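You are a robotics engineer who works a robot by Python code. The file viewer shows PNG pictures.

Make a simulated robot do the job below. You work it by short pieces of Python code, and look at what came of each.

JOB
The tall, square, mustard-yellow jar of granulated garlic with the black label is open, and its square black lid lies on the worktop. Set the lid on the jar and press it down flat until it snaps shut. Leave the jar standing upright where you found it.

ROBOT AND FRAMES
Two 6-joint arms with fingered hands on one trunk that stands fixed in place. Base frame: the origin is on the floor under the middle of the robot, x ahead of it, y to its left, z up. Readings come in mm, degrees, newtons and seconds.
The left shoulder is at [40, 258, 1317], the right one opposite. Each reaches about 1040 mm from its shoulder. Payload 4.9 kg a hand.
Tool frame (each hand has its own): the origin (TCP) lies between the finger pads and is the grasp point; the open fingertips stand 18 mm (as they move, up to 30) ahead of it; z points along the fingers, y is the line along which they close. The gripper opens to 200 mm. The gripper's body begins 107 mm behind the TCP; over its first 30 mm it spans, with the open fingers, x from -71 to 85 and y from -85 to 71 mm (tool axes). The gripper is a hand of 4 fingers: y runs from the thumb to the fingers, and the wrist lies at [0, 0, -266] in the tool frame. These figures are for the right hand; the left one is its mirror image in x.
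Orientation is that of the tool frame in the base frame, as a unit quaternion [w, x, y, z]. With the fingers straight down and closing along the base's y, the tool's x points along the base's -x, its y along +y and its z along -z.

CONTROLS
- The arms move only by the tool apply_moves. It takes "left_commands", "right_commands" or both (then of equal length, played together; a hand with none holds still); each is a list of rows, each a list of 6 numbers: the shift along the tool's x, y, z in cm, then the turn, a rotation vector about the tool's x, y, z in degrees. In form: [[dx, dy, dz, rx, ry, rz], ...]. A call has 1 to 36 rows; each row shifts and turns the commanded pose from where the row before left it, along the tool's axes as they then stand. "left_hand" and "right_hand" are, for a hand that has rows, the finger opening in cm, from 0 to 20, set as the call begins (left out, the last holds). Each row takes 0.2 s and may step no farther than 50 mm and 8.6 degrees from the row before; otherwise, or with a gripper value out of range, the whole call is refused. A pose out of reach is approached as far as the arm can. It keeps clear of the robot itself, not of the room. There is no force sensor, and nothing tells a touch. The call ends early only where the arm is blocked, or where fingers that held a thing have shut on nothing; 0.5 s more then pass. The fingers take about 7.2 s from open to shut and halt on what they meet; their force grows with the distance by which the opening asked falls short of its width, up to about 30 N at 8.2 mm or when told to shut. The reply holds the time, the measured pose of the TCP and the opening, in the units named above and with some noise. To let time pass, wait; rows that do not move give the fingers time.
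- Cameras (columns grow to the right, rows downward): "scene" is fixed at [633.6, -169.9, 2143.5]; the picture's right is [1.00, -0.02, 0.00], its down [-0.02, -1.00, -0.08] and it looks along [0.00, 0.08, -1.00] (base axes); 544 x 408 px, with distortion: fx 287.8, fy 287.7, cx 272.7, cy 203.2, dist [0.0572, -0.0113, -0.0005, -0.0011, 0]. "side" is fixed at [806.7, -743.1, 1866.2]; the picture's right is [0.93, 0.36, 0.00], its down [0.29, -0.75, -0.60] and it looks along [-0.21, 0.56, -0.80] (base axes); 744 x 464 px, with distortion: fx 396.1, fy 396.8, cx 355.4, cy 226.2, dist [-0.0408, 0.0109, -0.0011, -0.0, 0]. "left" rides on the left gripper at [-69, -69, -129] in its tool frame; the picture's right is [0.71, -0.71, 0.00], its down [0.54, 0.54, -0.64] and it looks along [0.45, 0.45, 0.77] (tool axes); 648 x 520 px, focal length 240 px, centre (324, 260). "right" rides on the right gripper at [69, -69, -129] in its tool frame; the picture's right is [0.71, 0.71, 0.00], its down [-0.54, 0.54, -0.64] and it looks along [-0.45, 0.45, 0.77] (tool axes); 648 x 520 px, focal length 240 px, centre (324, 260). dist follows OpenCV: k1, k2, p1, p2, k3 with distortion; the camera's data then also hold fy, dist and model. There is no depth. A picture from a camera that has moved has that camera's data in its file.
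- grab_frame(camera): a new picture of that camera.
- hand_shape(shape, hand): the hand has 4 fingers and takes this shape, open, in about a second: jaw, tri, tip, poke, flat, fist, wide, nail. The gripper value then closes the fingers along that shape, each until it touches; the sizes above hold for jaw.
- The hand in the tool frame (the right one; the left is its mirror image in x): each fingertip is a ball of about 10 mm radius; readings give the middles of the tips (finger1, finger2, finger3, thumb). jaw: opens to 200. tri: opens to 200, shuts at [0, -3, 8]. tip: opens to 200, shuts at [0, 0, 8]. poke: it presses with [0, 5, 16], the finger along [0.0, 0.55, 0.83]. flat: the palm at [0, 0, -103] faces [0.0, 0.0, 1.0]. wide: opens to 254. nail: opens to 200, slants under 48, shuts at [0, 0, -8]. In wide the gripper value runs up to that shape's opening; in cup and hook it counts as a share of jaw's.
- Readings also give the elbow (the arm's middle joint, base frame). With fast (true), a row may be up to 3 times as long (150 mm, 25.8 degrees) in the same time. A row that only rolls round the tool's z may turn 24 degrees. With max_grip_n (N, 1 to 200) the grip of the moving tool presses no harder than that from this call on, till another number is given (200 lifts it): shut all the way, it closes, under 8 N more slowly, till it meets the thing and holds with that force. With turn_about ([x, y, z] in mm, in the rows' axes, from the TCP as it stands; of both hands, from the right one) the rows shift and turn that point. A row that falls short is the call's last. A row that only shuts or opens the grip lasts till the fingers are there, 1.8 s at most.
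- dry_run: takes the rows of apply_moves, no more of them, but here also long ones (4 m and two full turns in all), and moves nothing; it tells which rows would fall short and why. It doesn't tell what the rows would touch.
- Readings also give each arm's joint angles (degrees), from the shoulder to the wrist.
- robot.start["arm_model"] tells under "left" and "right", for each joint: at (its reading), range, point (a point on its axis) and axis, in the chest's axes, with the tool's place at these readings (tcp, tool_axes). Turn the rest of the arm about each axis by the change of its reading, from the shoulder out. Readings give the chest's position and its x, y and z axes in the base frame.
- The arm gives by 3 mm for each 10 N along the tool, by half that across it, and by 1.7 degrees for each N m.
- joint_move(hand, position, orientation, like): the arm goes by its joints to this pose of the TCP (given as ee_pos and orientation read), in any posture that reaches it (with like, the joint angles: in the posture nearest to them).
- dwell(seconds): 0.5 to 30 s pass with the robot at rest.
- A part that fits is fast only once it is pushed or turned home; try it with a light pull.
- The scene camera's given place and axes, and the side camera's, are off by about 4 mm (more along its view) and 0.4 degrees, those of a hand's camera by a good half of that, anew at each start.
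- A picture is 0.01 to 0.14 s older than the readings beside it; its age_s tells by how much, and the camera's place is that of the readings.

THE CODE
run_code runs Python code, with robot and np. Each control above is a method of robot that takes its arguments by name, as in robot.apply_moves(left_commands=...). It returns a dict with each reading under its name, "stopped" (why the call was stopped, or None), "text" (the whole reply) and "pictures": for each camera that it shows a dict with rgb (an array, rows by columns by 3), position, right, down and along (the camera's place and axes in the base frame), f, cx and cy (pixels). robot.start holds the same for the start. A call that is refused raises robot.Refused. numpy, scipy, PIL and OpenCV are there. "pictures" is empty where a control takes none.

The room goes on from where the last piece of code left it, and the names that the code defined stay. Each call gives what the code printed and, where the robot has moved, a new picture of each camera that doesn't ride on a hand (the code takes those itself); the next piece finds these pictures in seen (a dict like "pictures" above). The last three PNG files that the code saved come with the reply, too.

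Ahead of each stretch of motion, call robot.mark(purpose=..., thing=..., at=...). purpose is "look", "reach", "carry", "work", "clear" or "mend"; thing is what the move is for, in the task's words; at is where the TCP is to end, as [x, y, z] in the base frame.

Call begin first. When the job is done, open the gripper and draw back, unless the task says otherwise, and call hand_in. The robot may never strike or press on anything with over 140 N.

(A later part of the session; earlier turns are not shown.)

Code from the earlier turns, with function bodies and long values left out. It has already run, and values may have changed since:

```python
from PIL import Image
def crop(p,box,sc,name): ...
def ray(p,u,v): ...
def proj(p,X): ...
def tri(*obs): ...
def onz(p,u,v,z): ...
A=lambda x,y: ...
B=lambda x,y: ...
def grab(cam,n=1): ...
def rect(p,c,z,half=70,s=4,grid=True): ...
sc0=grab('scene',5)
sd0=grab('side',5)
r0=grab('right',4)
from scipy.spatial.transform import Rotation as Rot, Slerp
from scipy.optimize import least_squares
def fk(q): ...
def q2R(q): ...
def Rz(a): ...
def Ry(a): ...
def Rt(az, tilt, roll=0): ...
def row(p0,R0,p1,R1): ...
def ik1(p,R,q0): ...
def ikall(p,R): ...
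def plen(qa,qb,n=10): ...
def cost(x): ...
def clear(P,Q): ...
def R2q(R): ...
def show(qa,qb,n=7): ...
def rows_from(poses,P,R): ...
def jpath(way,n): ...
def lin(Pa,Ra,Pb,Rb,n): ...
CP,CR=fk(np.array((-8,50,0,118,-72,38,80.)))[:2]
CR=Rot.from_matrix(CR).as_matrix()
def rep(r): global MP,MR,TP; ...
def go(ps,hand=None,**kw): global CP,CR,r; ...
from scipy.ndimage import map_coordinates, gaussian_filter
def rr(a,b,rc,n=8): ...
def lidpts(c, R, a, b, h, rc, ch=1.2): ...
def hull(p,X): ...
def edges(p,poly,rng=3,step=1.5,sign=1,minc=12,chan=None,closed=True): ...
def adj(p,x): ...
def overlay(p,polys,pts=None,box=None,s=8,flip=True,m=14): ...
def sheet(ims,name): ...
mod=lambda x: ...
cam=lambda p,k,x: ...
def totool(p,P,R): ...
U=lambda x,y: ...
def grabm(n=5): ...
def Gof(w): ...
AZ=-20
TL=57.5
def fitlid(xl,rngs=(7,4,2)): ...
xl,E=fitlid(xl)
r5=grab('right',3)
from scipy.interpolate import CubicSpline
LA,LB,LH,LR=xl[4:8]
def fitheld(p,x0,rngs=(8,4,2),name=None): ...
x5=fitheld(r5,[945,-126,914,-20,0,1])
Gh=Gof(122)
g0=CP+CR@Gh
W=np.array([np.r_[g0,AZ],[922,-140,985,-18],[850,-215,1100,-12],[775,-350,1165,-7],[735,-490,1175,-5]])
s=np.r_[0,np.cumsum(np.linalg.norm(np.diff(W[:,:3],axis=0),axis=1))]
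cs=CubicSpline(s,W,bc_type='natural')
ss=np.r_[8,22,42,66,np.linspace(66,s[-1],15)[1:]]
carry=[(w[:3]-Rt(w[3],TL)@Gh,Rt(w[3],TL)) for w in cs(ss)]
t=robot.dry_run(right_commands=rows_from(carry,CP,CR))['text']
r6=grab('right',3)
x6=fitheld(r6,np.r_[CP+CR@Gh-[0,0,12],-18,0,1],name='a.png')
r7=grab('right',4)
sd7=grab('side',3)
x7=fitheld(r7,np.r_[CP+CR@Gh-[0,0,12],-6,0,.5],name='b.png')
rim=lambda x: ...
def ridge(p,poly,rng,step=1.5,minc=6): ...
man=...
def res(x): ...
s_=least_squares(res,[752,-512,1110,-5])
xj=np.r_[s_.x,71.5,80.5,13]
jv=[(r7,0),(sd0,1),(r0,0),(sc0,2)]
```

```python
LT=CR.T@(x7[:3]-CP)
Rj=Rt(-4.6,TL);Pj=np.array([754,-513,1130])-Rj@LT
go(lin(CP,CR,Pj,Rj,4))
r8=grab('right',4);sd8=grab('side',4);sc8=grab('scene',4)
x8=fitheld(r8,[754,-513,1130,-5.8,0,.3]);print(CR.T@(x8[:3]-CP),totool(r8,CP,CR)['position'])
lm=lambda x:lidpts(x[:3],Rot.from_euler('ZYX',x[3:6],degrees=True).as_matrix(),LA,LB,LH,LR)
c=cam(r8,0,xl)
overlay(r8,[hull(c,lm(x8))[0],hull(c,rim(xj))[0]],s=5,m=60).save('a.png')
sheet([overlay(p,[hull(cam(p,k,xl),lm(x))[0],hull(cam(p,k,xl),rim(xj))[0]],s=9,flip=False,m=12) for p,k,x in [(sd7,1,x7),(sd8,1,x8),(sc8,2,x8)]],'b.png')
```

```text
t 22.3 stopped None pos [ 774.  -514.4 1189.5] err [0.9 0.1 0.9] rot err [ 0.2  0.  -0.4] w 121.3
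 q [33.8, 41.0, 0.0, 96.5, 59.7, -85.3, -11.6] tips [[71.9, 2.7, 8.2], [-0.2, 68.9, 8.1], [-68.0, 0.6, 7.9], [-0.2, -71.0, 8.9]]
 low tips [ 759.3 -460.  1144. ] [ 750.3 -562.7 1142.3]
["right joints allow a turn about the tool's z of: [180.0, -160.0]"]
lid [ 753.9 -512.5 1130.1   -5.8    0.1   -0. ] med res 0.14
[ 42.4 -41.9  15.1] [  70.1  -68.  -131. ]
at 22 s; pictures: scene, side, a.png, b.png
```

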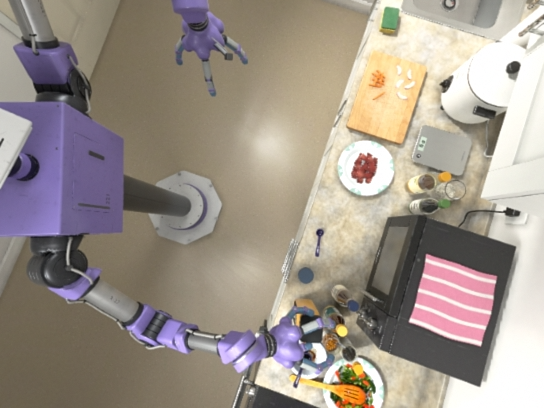

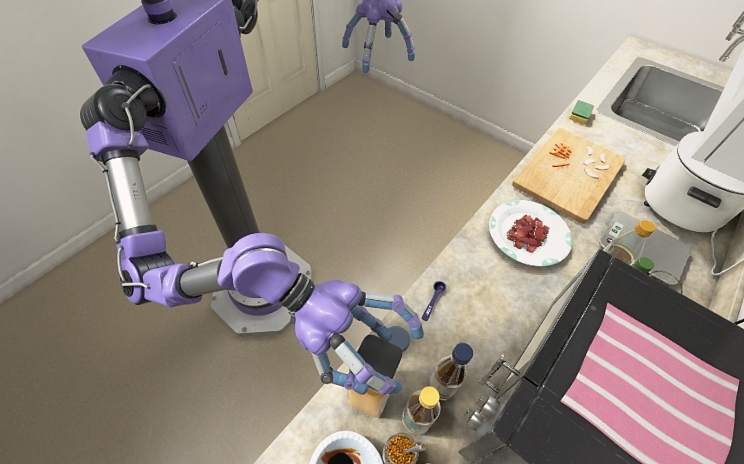

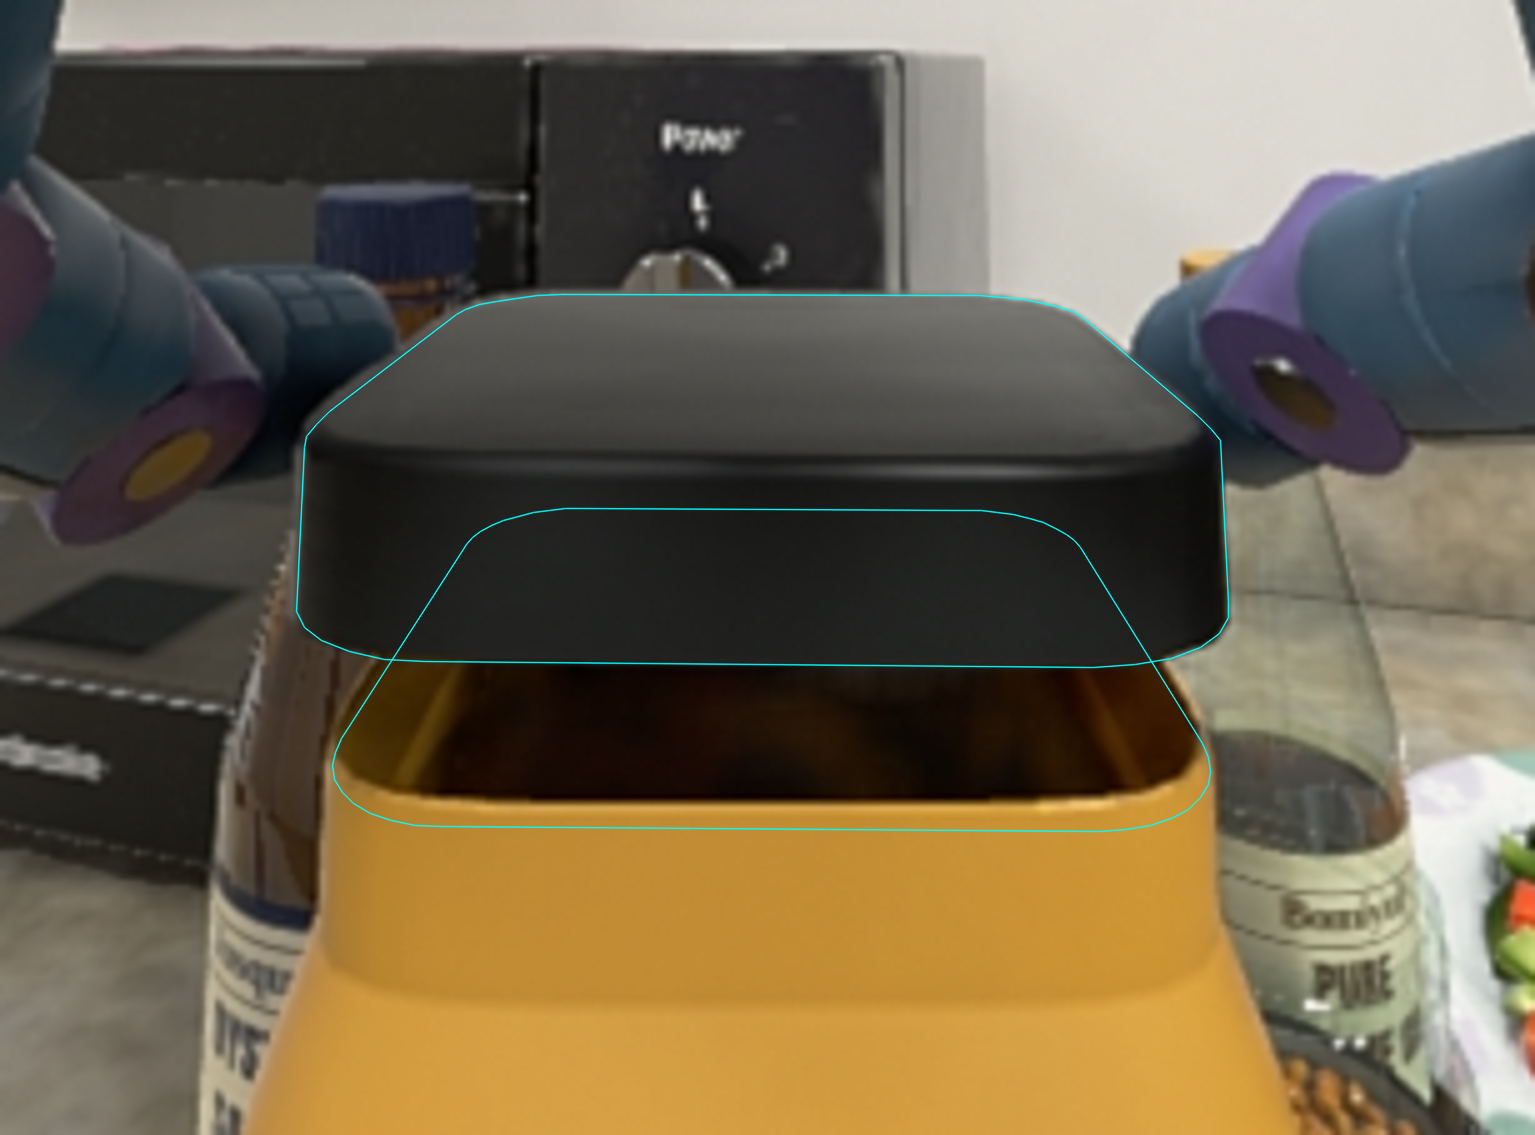

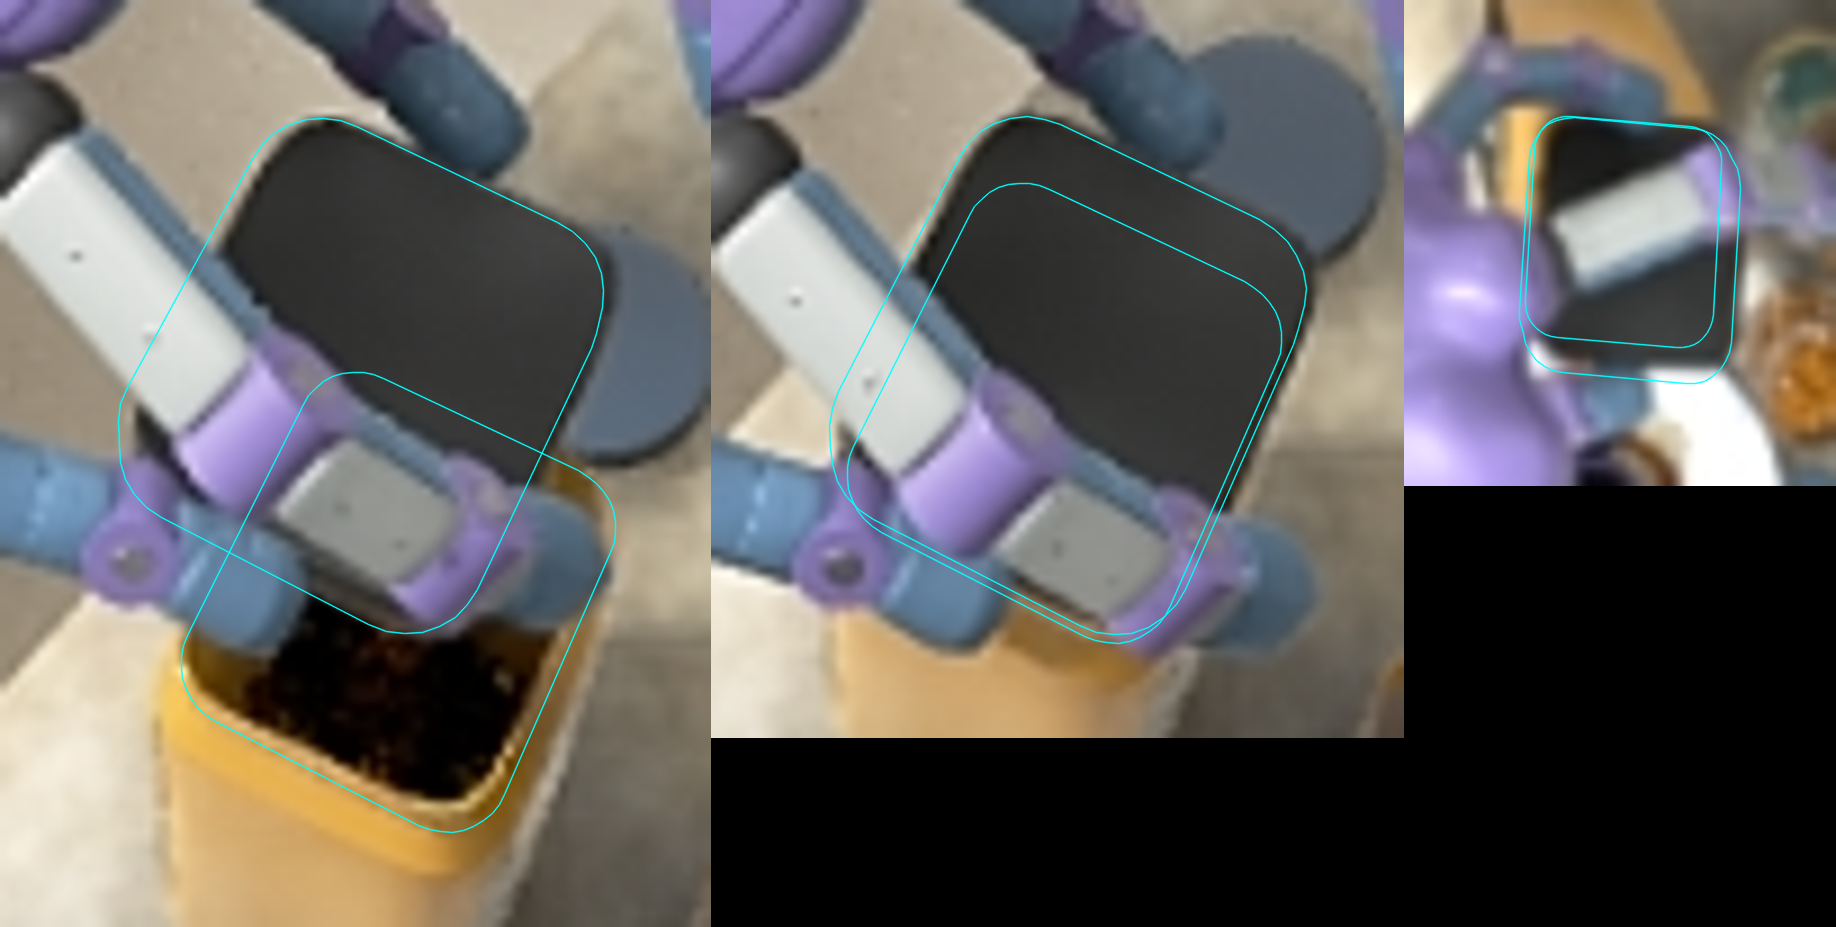

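```python
def dist(c,X,e):
    eq=hull(c,X)[1];return (e@eq[:,:2].T+eq[:,2]).max(1)
def sat(p):
    g=p['rgb'].astype(float);return g.max(2)-g.min(2)
def lidedges(p,poly,rng):
    e=edges(p,poly,rng,step=1.,minc=10);c=poly.mean(0);n=(e-c)/np.linalg.norm(e-c,axis=1)[:,None]
    g=p['rgb'].astype(float).mean(2)
    ins=map_coordinates(g,(e-2*n).T[::-1],order=1);s=map_coordinates(sat(p),(e-2*n).T[::-1],order=1)
    return e[(ins<72)&(s<16)]
# z: rim(7) | lid scale | lid7 (6) | side(6) | scene(6) | r7 err(6) | r8 err(6)
cA=cam(r7,0,xl);MA=np.array([cA['right'],cA['down'],cA['along']]).T
def parts(z):
    sc_=z[7];L=lidpts(z[8:11],Rot.from_euler('ZYX',z[11:14],degrees=True).as_matrix(),LA*sc_,LB*sc_,LH*sc_,LR*sc_)
    Lc_=(L-cA['position'])@MA
    c7=adj(cA,z[26:32]);c8=adj(cam(r8,0,xl),z[32:38])
    W=lambda c:Lc_@np.array([c['right'],c['down'],c['along']])+c['position']
    return rim(z[:7]),W(c7),W(c8),c7,c8,adj(sd0,z[14:20]),adj(sc0,z[20:26])
z=np.r_[751.5,-512.5,1118.5,-5.5,70,79,13,1,x7,xl[14:26],np.zeros(12)]
SG=np.r_[[3,3,6,.4,.4,.4]*2,[1,1,1,.25,.25,.25]*2]
for rng in (3,2,1.5):
    RM,L7,L8,c7,c8,cs_,cc=parts(z)
    eR7=ridge(r7,hull(c7,RM)[0],rng,step=3)
    eR8=ridge(r8,hull(c8,RM)[0],rng,step=3,minc=3);eR8=eR8[dist(c8,L8,eR8)>3]
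    eRs=ridge(sd0,hull(cs_,RM)[0],min(rng,1.5),step=1,minc=4)
    eL8=edges(r8,hull(c8,L8)[0],rng,step=3,chan=r8['rgb'].astype(float)[...,2],minc=8)
    eL6=edges(r6,hull(c8,L8)[0],rng,step=3,minc=15)
    eS7=lidedges(sd7,hull(cs_,L7)[0],rng+.5);eS8=lidedges(sd8,hull(cs_,L8)[0],rng+.5)
    def res(z):
        RM,L7,L8,c7,c8,cs_,cc=parts(z)
        return np.r_[dist(c7,RM,eR7)/1,dist(c8,RM,eR8)/1,dist(cs_,RM,eRs)/.6,dist(c8,L8,eL8)/1,dist(c8,L8,eL6)/1,dist(cs_,L7,eS7)/.6,dist(cs_,L8,eS8)/.6,z[14:]/SG,(z[7]-1)/.006]
    s_=least_squares(res,z,loss='cauchy',x_scale='jac');z=s_.x
RM,L7,L8,c7,c8,cs_,cc=parts(z)
print(z,z[7],np.std(s_.fun));print('rim',RM.mean(0),'lid',L8[:32].mean(0),'diff',RM.mean(0)-L8[:32].mean(0))
sheet([overlay(sd0,[hull(cs_,RM)[0]],eRs,s=10,flip=False,m=6),overlay(sd7,[hull(cs_,L7)[0]],eS7,s=10,flip=False,m=6),overlay(sd8,[hull(cs_,L8)[0]],eS8,s=10,flip=False,m=6)],'a.png')
sheet([overlay(r7,[hull(c7,RM)[0]],eR7,s=5,m=8),overlay(r8,[hull(c8,RM)[0],hull(c8,L8)[0]],np.vstack([eR8,eL8]),s=5,m=8)],'b.png')
```

```text
[ 750.7 -512.5 1120.8   -5.    72.4   78.5   14.7    1.   736.3 -489.8 1163.3   -5.1   -0.1    0.4  -10.9   -0.8    3.    -0.1    0.3   -1.    -0.     0.
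    0.    -0.    -0.    -0.    -0.1   -0.4   -0.2   -0.8   -0.1    0.1    0.1    0.4    0.4   -0.1    0.1    0.1] 1.002159520328081 0.5318923323300704
rim [ 750.7 -512.5 1120.8] lid [ 754.6 -512.  1131. ] diff [ -3.9  -0.5 -10.2]
at 22 s; pictures: a.png, b.png
```

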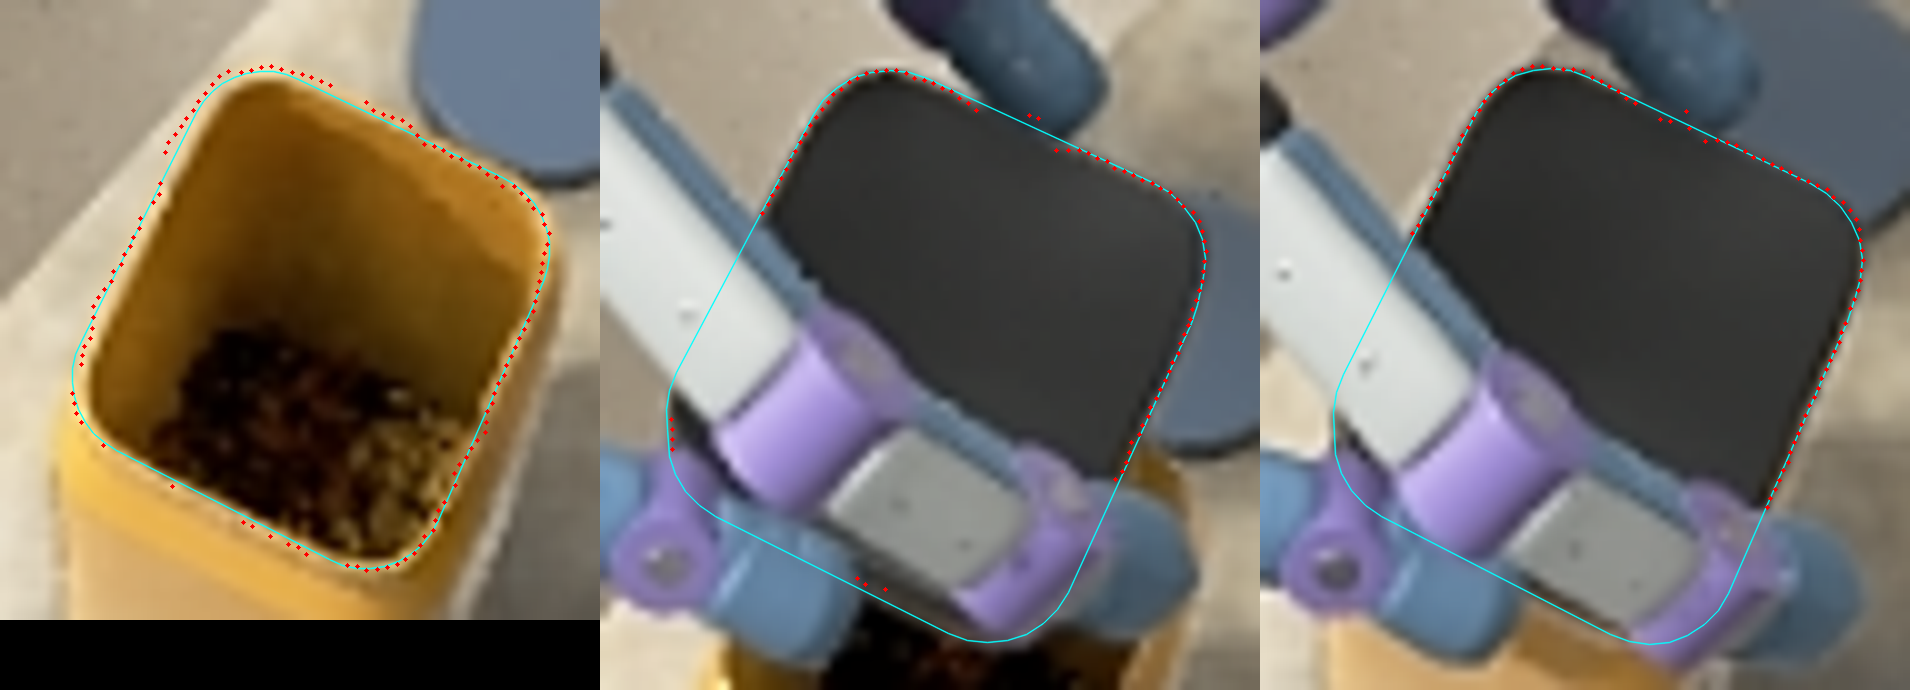

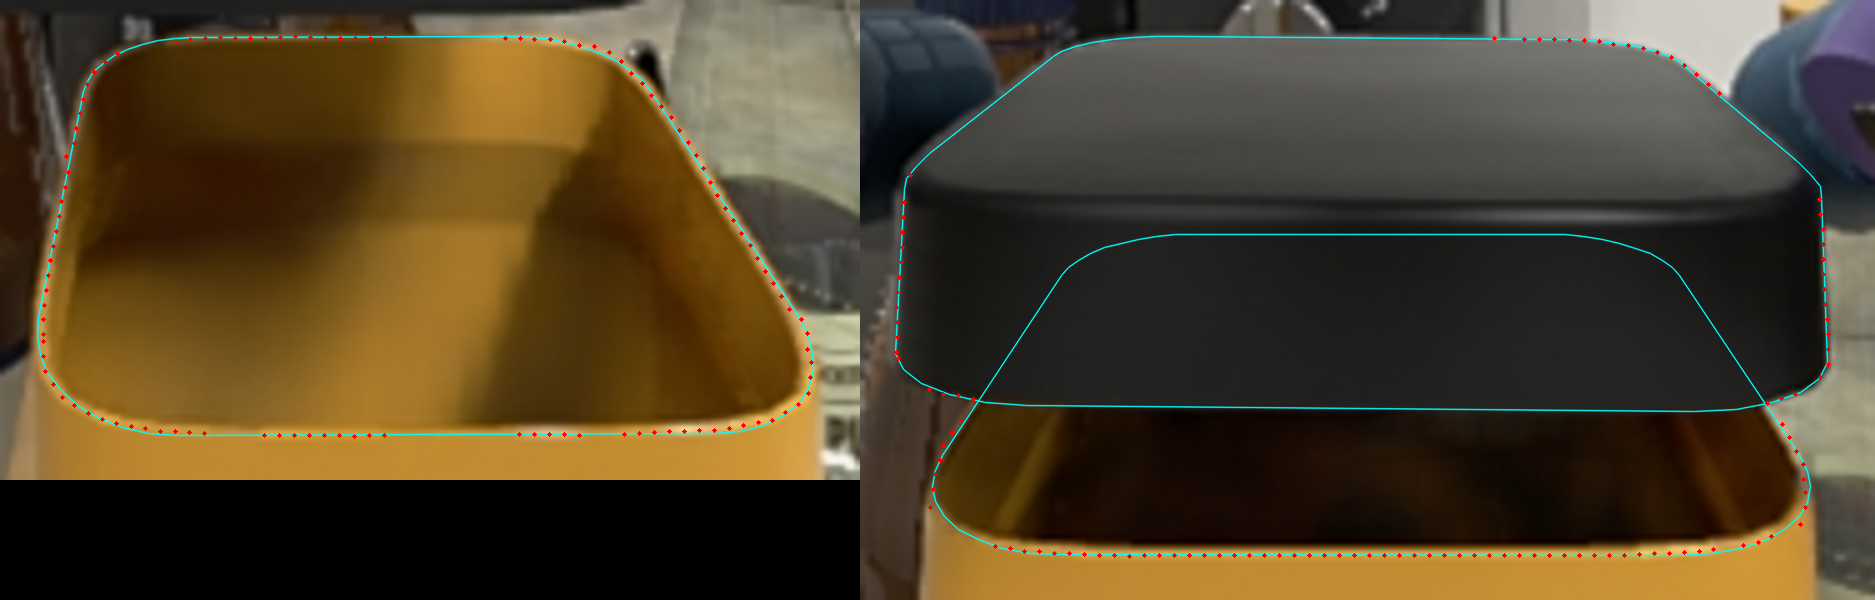

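```python
Rj2=Rot.from_rotvec(np.radians(-.4)*Rz(-5)[:,0]).as_matrix()@CR
Lnow=CP+CR@LT
P_=Lnow+[-3.3,-.4,-8.5]-Rj2@LT
go([(Lnow+[-2.6,-.3,-4]-Rj2@LT,Rj2),(P_,Rj2)])
r9=grab('right',4);print(r9['position']-r8['position'])
def heldov(p,name,box=(175,70,475,200)):
    c=adj(cam(p,0,xl),z[32:38])
    overlay(p,[hull(c8,L8)[0],hull(c,RM)[0]],box=box,s=6).save(name)
heldov(r9,'a.png',(195,50,455,195))
```

```text
t 23.0 stopped None pos [ 769.8 -514.3 1179.2] err [-0.1  0.1 -0.9] rot err [-0.1 -0.   0. ] w 121.3
 q [32.0, 41.9, 0.0, 97.5, 59.7, -83.8, -12.0] tips [[71.9, 2.7, 8.2], [-0.2, 68.9, 8.1], [-68.0, 0.6, 7.9], [-0.2, -71.0, 8.9]]
 low tips [ 754.7 -460.5 1133.1] [ 746.4 -563.3 1132.6]
["right joints allow a turn about the tool's z of: [180.0, -160.0]"]
[ -4.2  -1.1 -10.7]
at 23 s; pictures: scene, side, a.png
```

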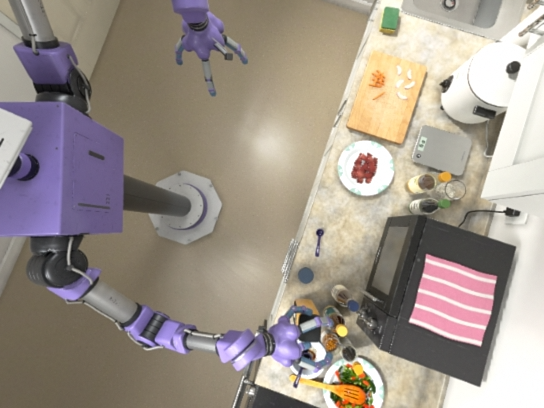

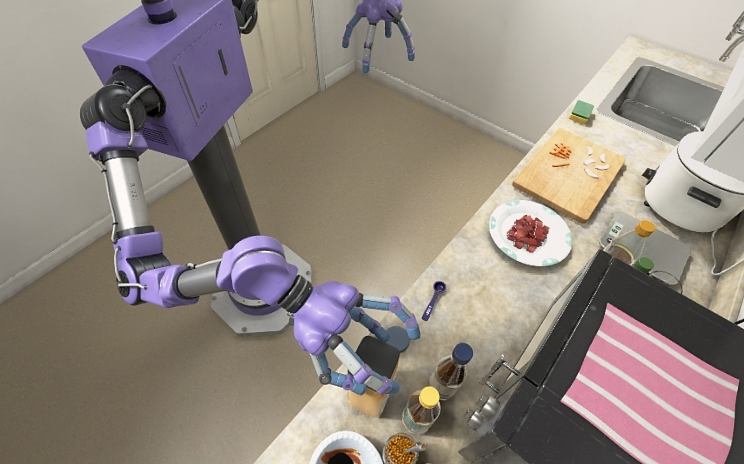

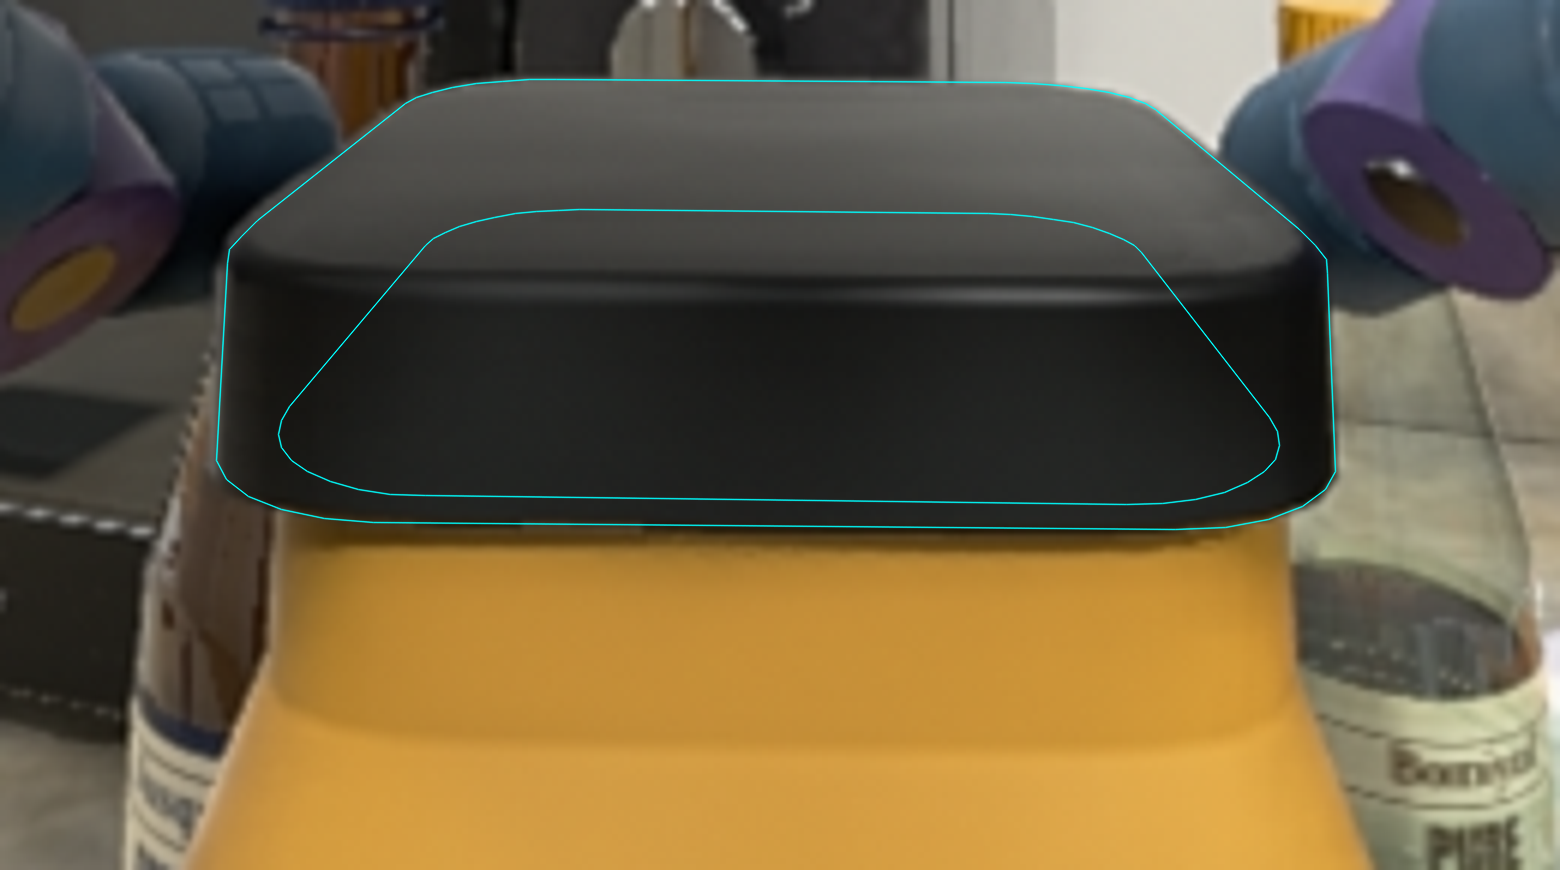

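```python
go([(CP+[0,-.5,-2],CR),(CP+[0,-.5,-4.5],CR),(CP+[0,-.5,-7],CR)])
r10=grab('right',4);print(r10['position']-r8['position'])
heldov(r10,'a.png',(195,50,455,195))
```

```text
t 23.9 stopped None pos [ 769.3 -516.6 1173.6] err [-0.6 -1.7  0.5] rot err [-0.1 -0.   0. ] w 121.3
 q [31.4, 42.0, 0.0, 97.1, 59.4, -82.7, -12.6] tips [[71.9, 2.7, 8.2], [-0.2, 68.9, 8.1], [-68.0, 0.6, 7.9], [-0.2, -71.0, 8.9]]
 low tips [ 754.2 -462.8 1127.5] [ 745.9 -565.6 1127. ]
["right joints allow a turn about the tool's z of: [180.0, -160.0]"]
[ -3.4  -2.1 -16.4]
at 24 s; pictures: scene, side, a.png
```

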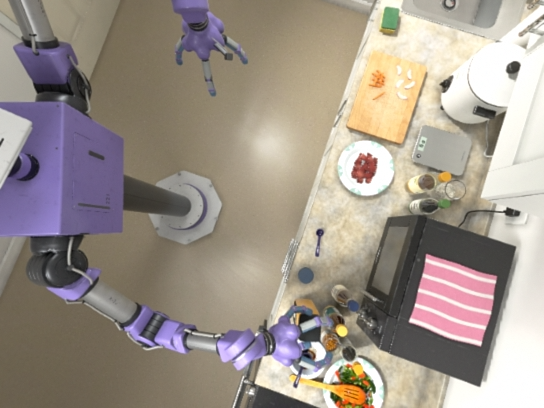

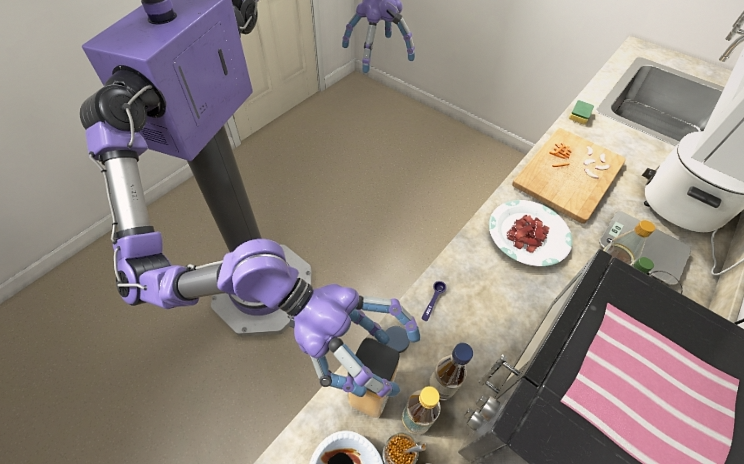

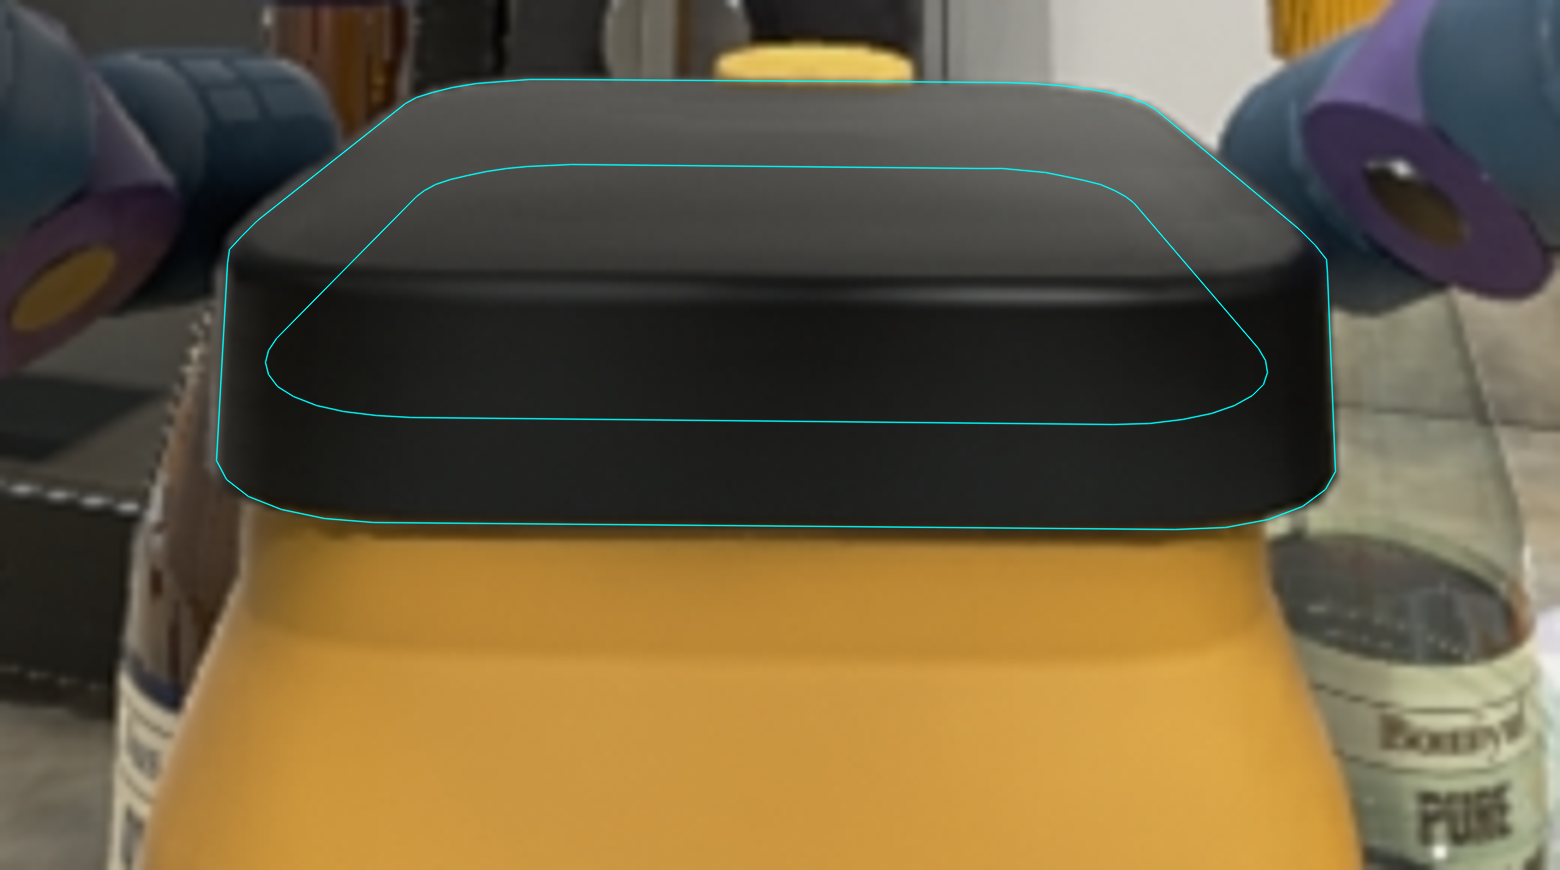

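```python
go([(CP+[0,.8,-2.5],CR),(CP+[0,1.,-5],CR)])
r11=grab('right',4);print(r11['position']-r8['position'])
heldov(r11,'a.png',(195,50,455,195))
```

```text
t 24.7 stopped None pos [ 769.2 -514.2 1168.6] err [-0.7 -0.3  0.5] rot err [-0.1 -0.   0. ] w 121.3
 q [31.0, 41.8, 0.0, 97.2, 59.0, -82.1, -12.7] tips [[71.9, 2.7, 8.2], [-0.2, 68.9, 8.1], [-68.0, 0.6, 7.9], [-0.2, -71.0, 8.9]]
 low tips [ 754.1 -460.4 1122.5] [ 745.8 -563.2 1122. ]
["right joints allow a turn about the tool's z of: [180.0, -160.0]"]
[ -3.8  -1.3 -21.7]
at 25 s; pictures: scene, side, a.png
```

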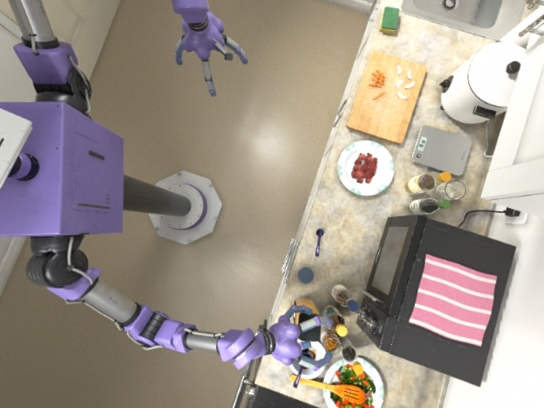

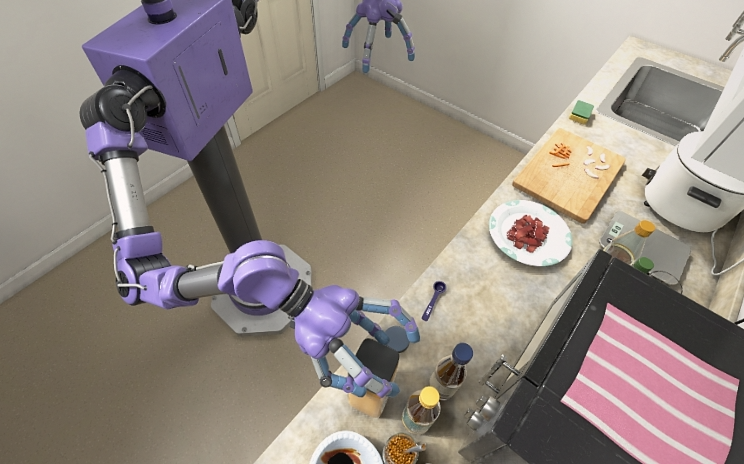

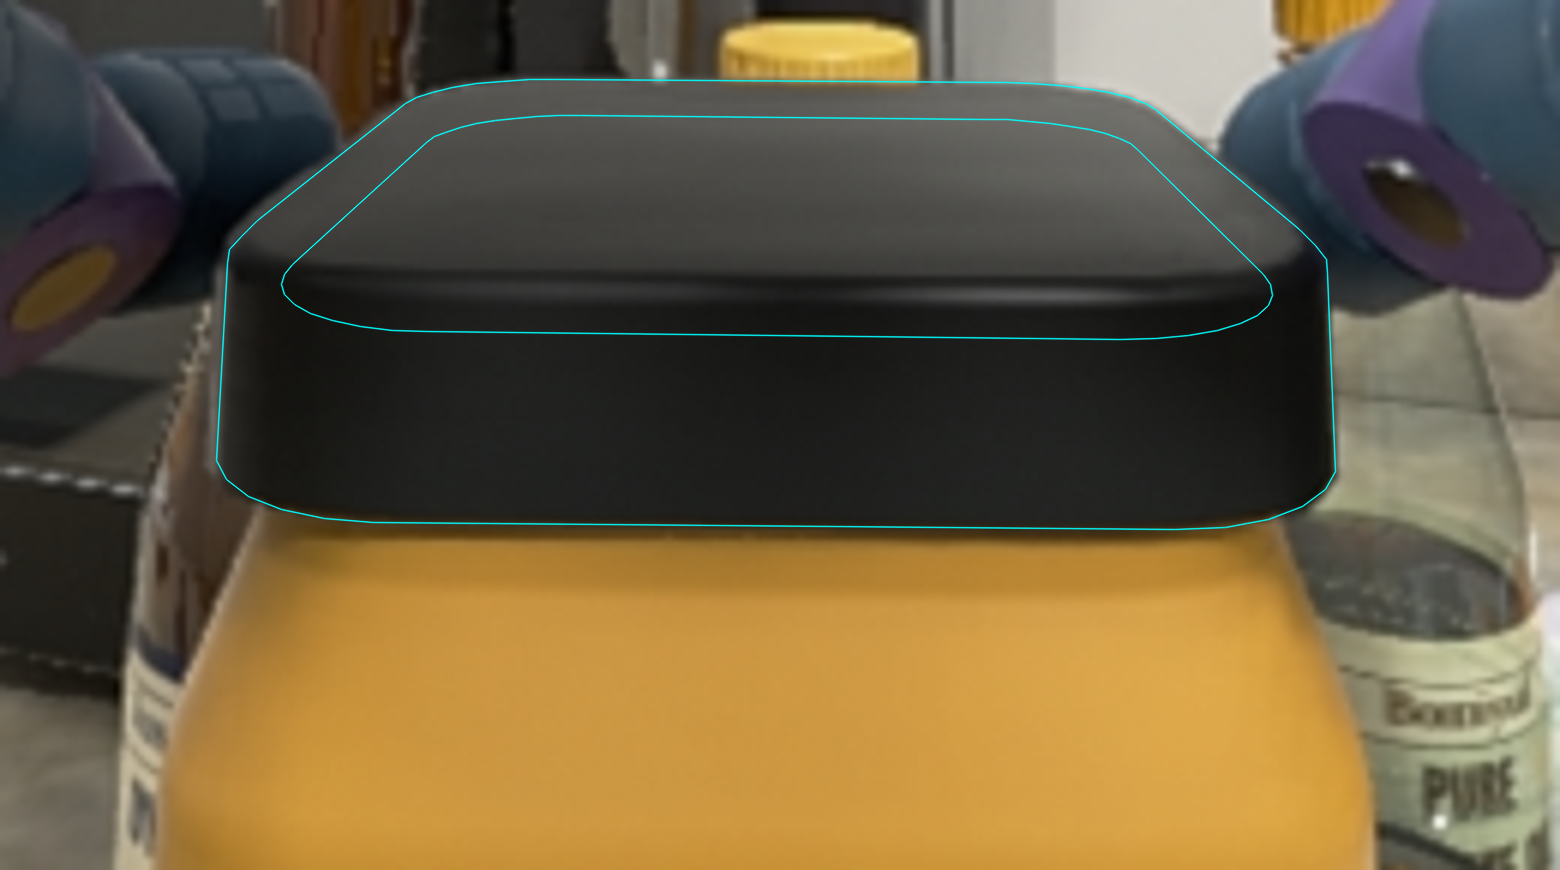

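```python
go([(CP+[0,.2,-1.5],CR),(CP+[0,.2,-3],CR)])
r12=grab('right',4);print(r12['position']-r8['position'])
heldov(r12,'a.png',(195,50,455,195))
```

```text
t 25.3 stopped None pos [ 768.4 -514.5 1165.2] err [-1.5 -0.8  0.1] rot err [-0.1 -0.   0. ] w 121.4
 q [30.5, 42.0, 0.0, 97.4, 58.9, -81.7, -12.6] tips [[71.9, 2.7, 8.2], [-0.2, 68.9, 8.1], [-68.0, 0.6, 7.9], [-0.2, -71.0, 8.9]]
 low tips [ 753.3 -460.7 1119.1] [ 745.  -563.5 1118.6]
["right joints allow a turn about the tool's z of: [180.0, -160.0]"]
[ -4.8  -1.  -22.5]
at 25 s; pictures: scene, side, a.png
```

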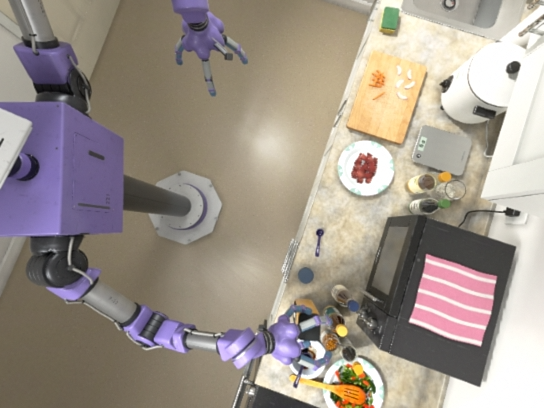

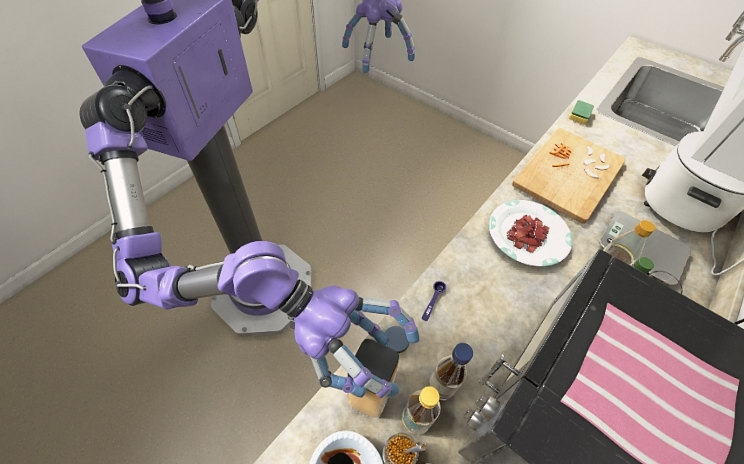

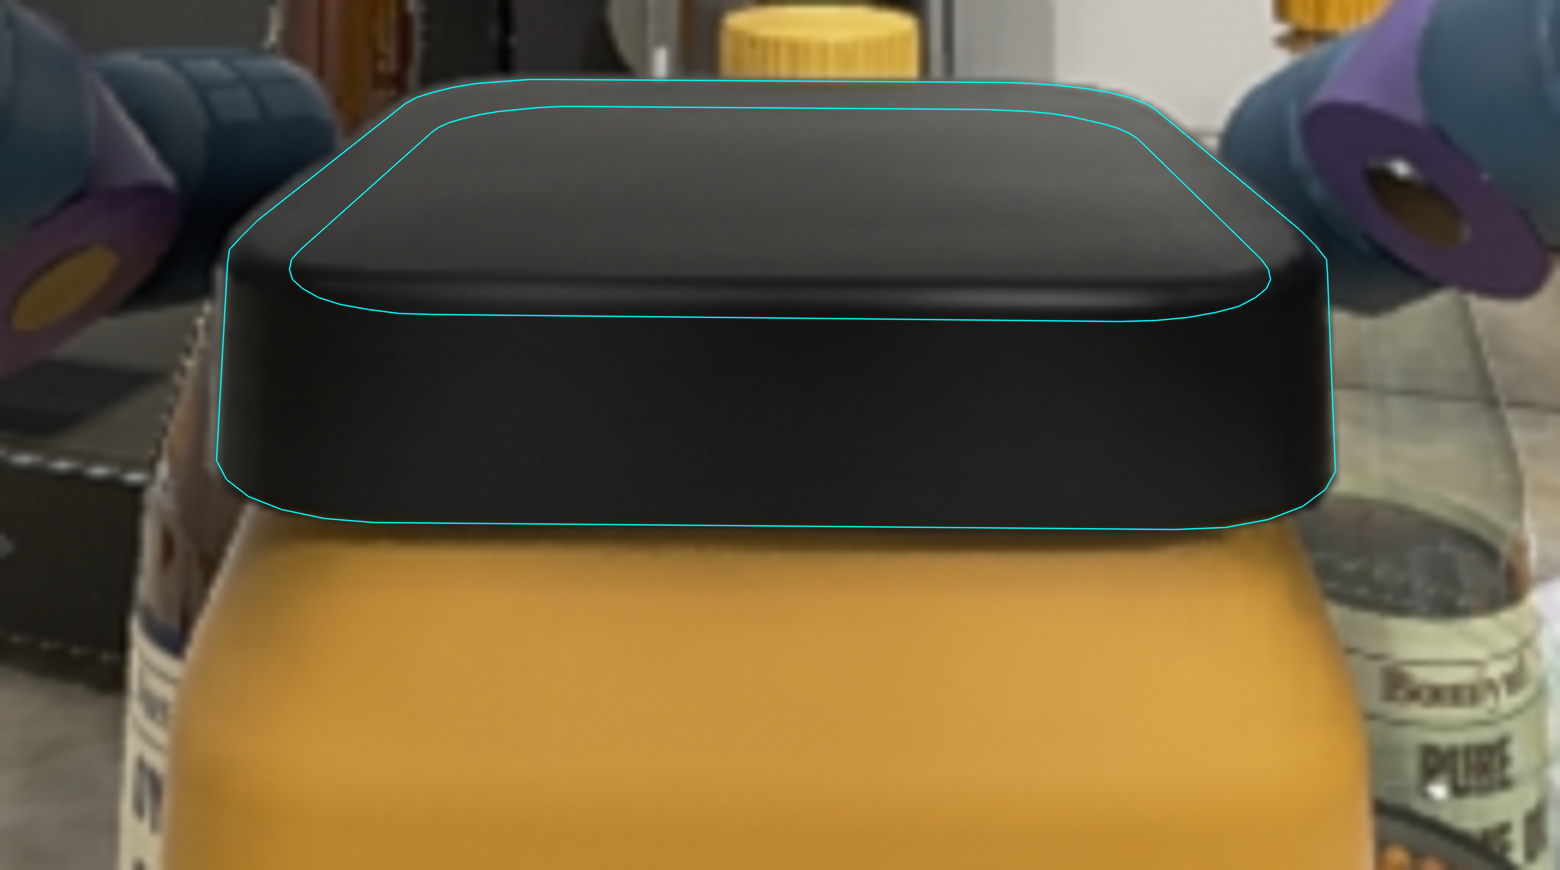

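```python
Pseat,Rseat=CP.copy(),CR.copy()
robot.mark(purpose='clear',thing='square black lid',at=(CP+[2,0,34]).round().tolist())
go([(CP+d,CR) for d in ([1.2,0,1],[2,0,2],[2,0,3],[2,0,6],[2,0,14],[2,0,24],[2,0,34])],hand=142)
r13=grab('right',4);sd13=grab('side',4);sc13=grab('scene',4)
x13=fitheld(r13,[751,-512.5,1107,-5,0,0],name='a.png')
crop(sd13,(325,300,425,425),8,'b.png')
```

```text
t 27.2 stopped None pos [ 771.5 -512.4 1199.8] err [-0.4  1.3  0.7] rot err [ 0.   0.1 -0.1] w 141.9
 q [34.9, 41.2, 0.0, 96.9, 60.7, -86.9, -11.6] tips [[80.9, -0.6, 8.2], [0.2, 80.2, 8.2], [-80.7, 0.0, 8.0], [0.1, -80.5, 8.2]]
 low tips [ 752.  -454.2 1146.5] [ 743.1 -567.5 1147.7]
["right joints allow a turn about the tool's z of: [180.0, -160.0]"]
lid [ 750.1 -513.2 1106.8   -4.9   -0.4   -0.1] med res 0.24
at 27 s; pictures: scene, side, a.png, b.png
```

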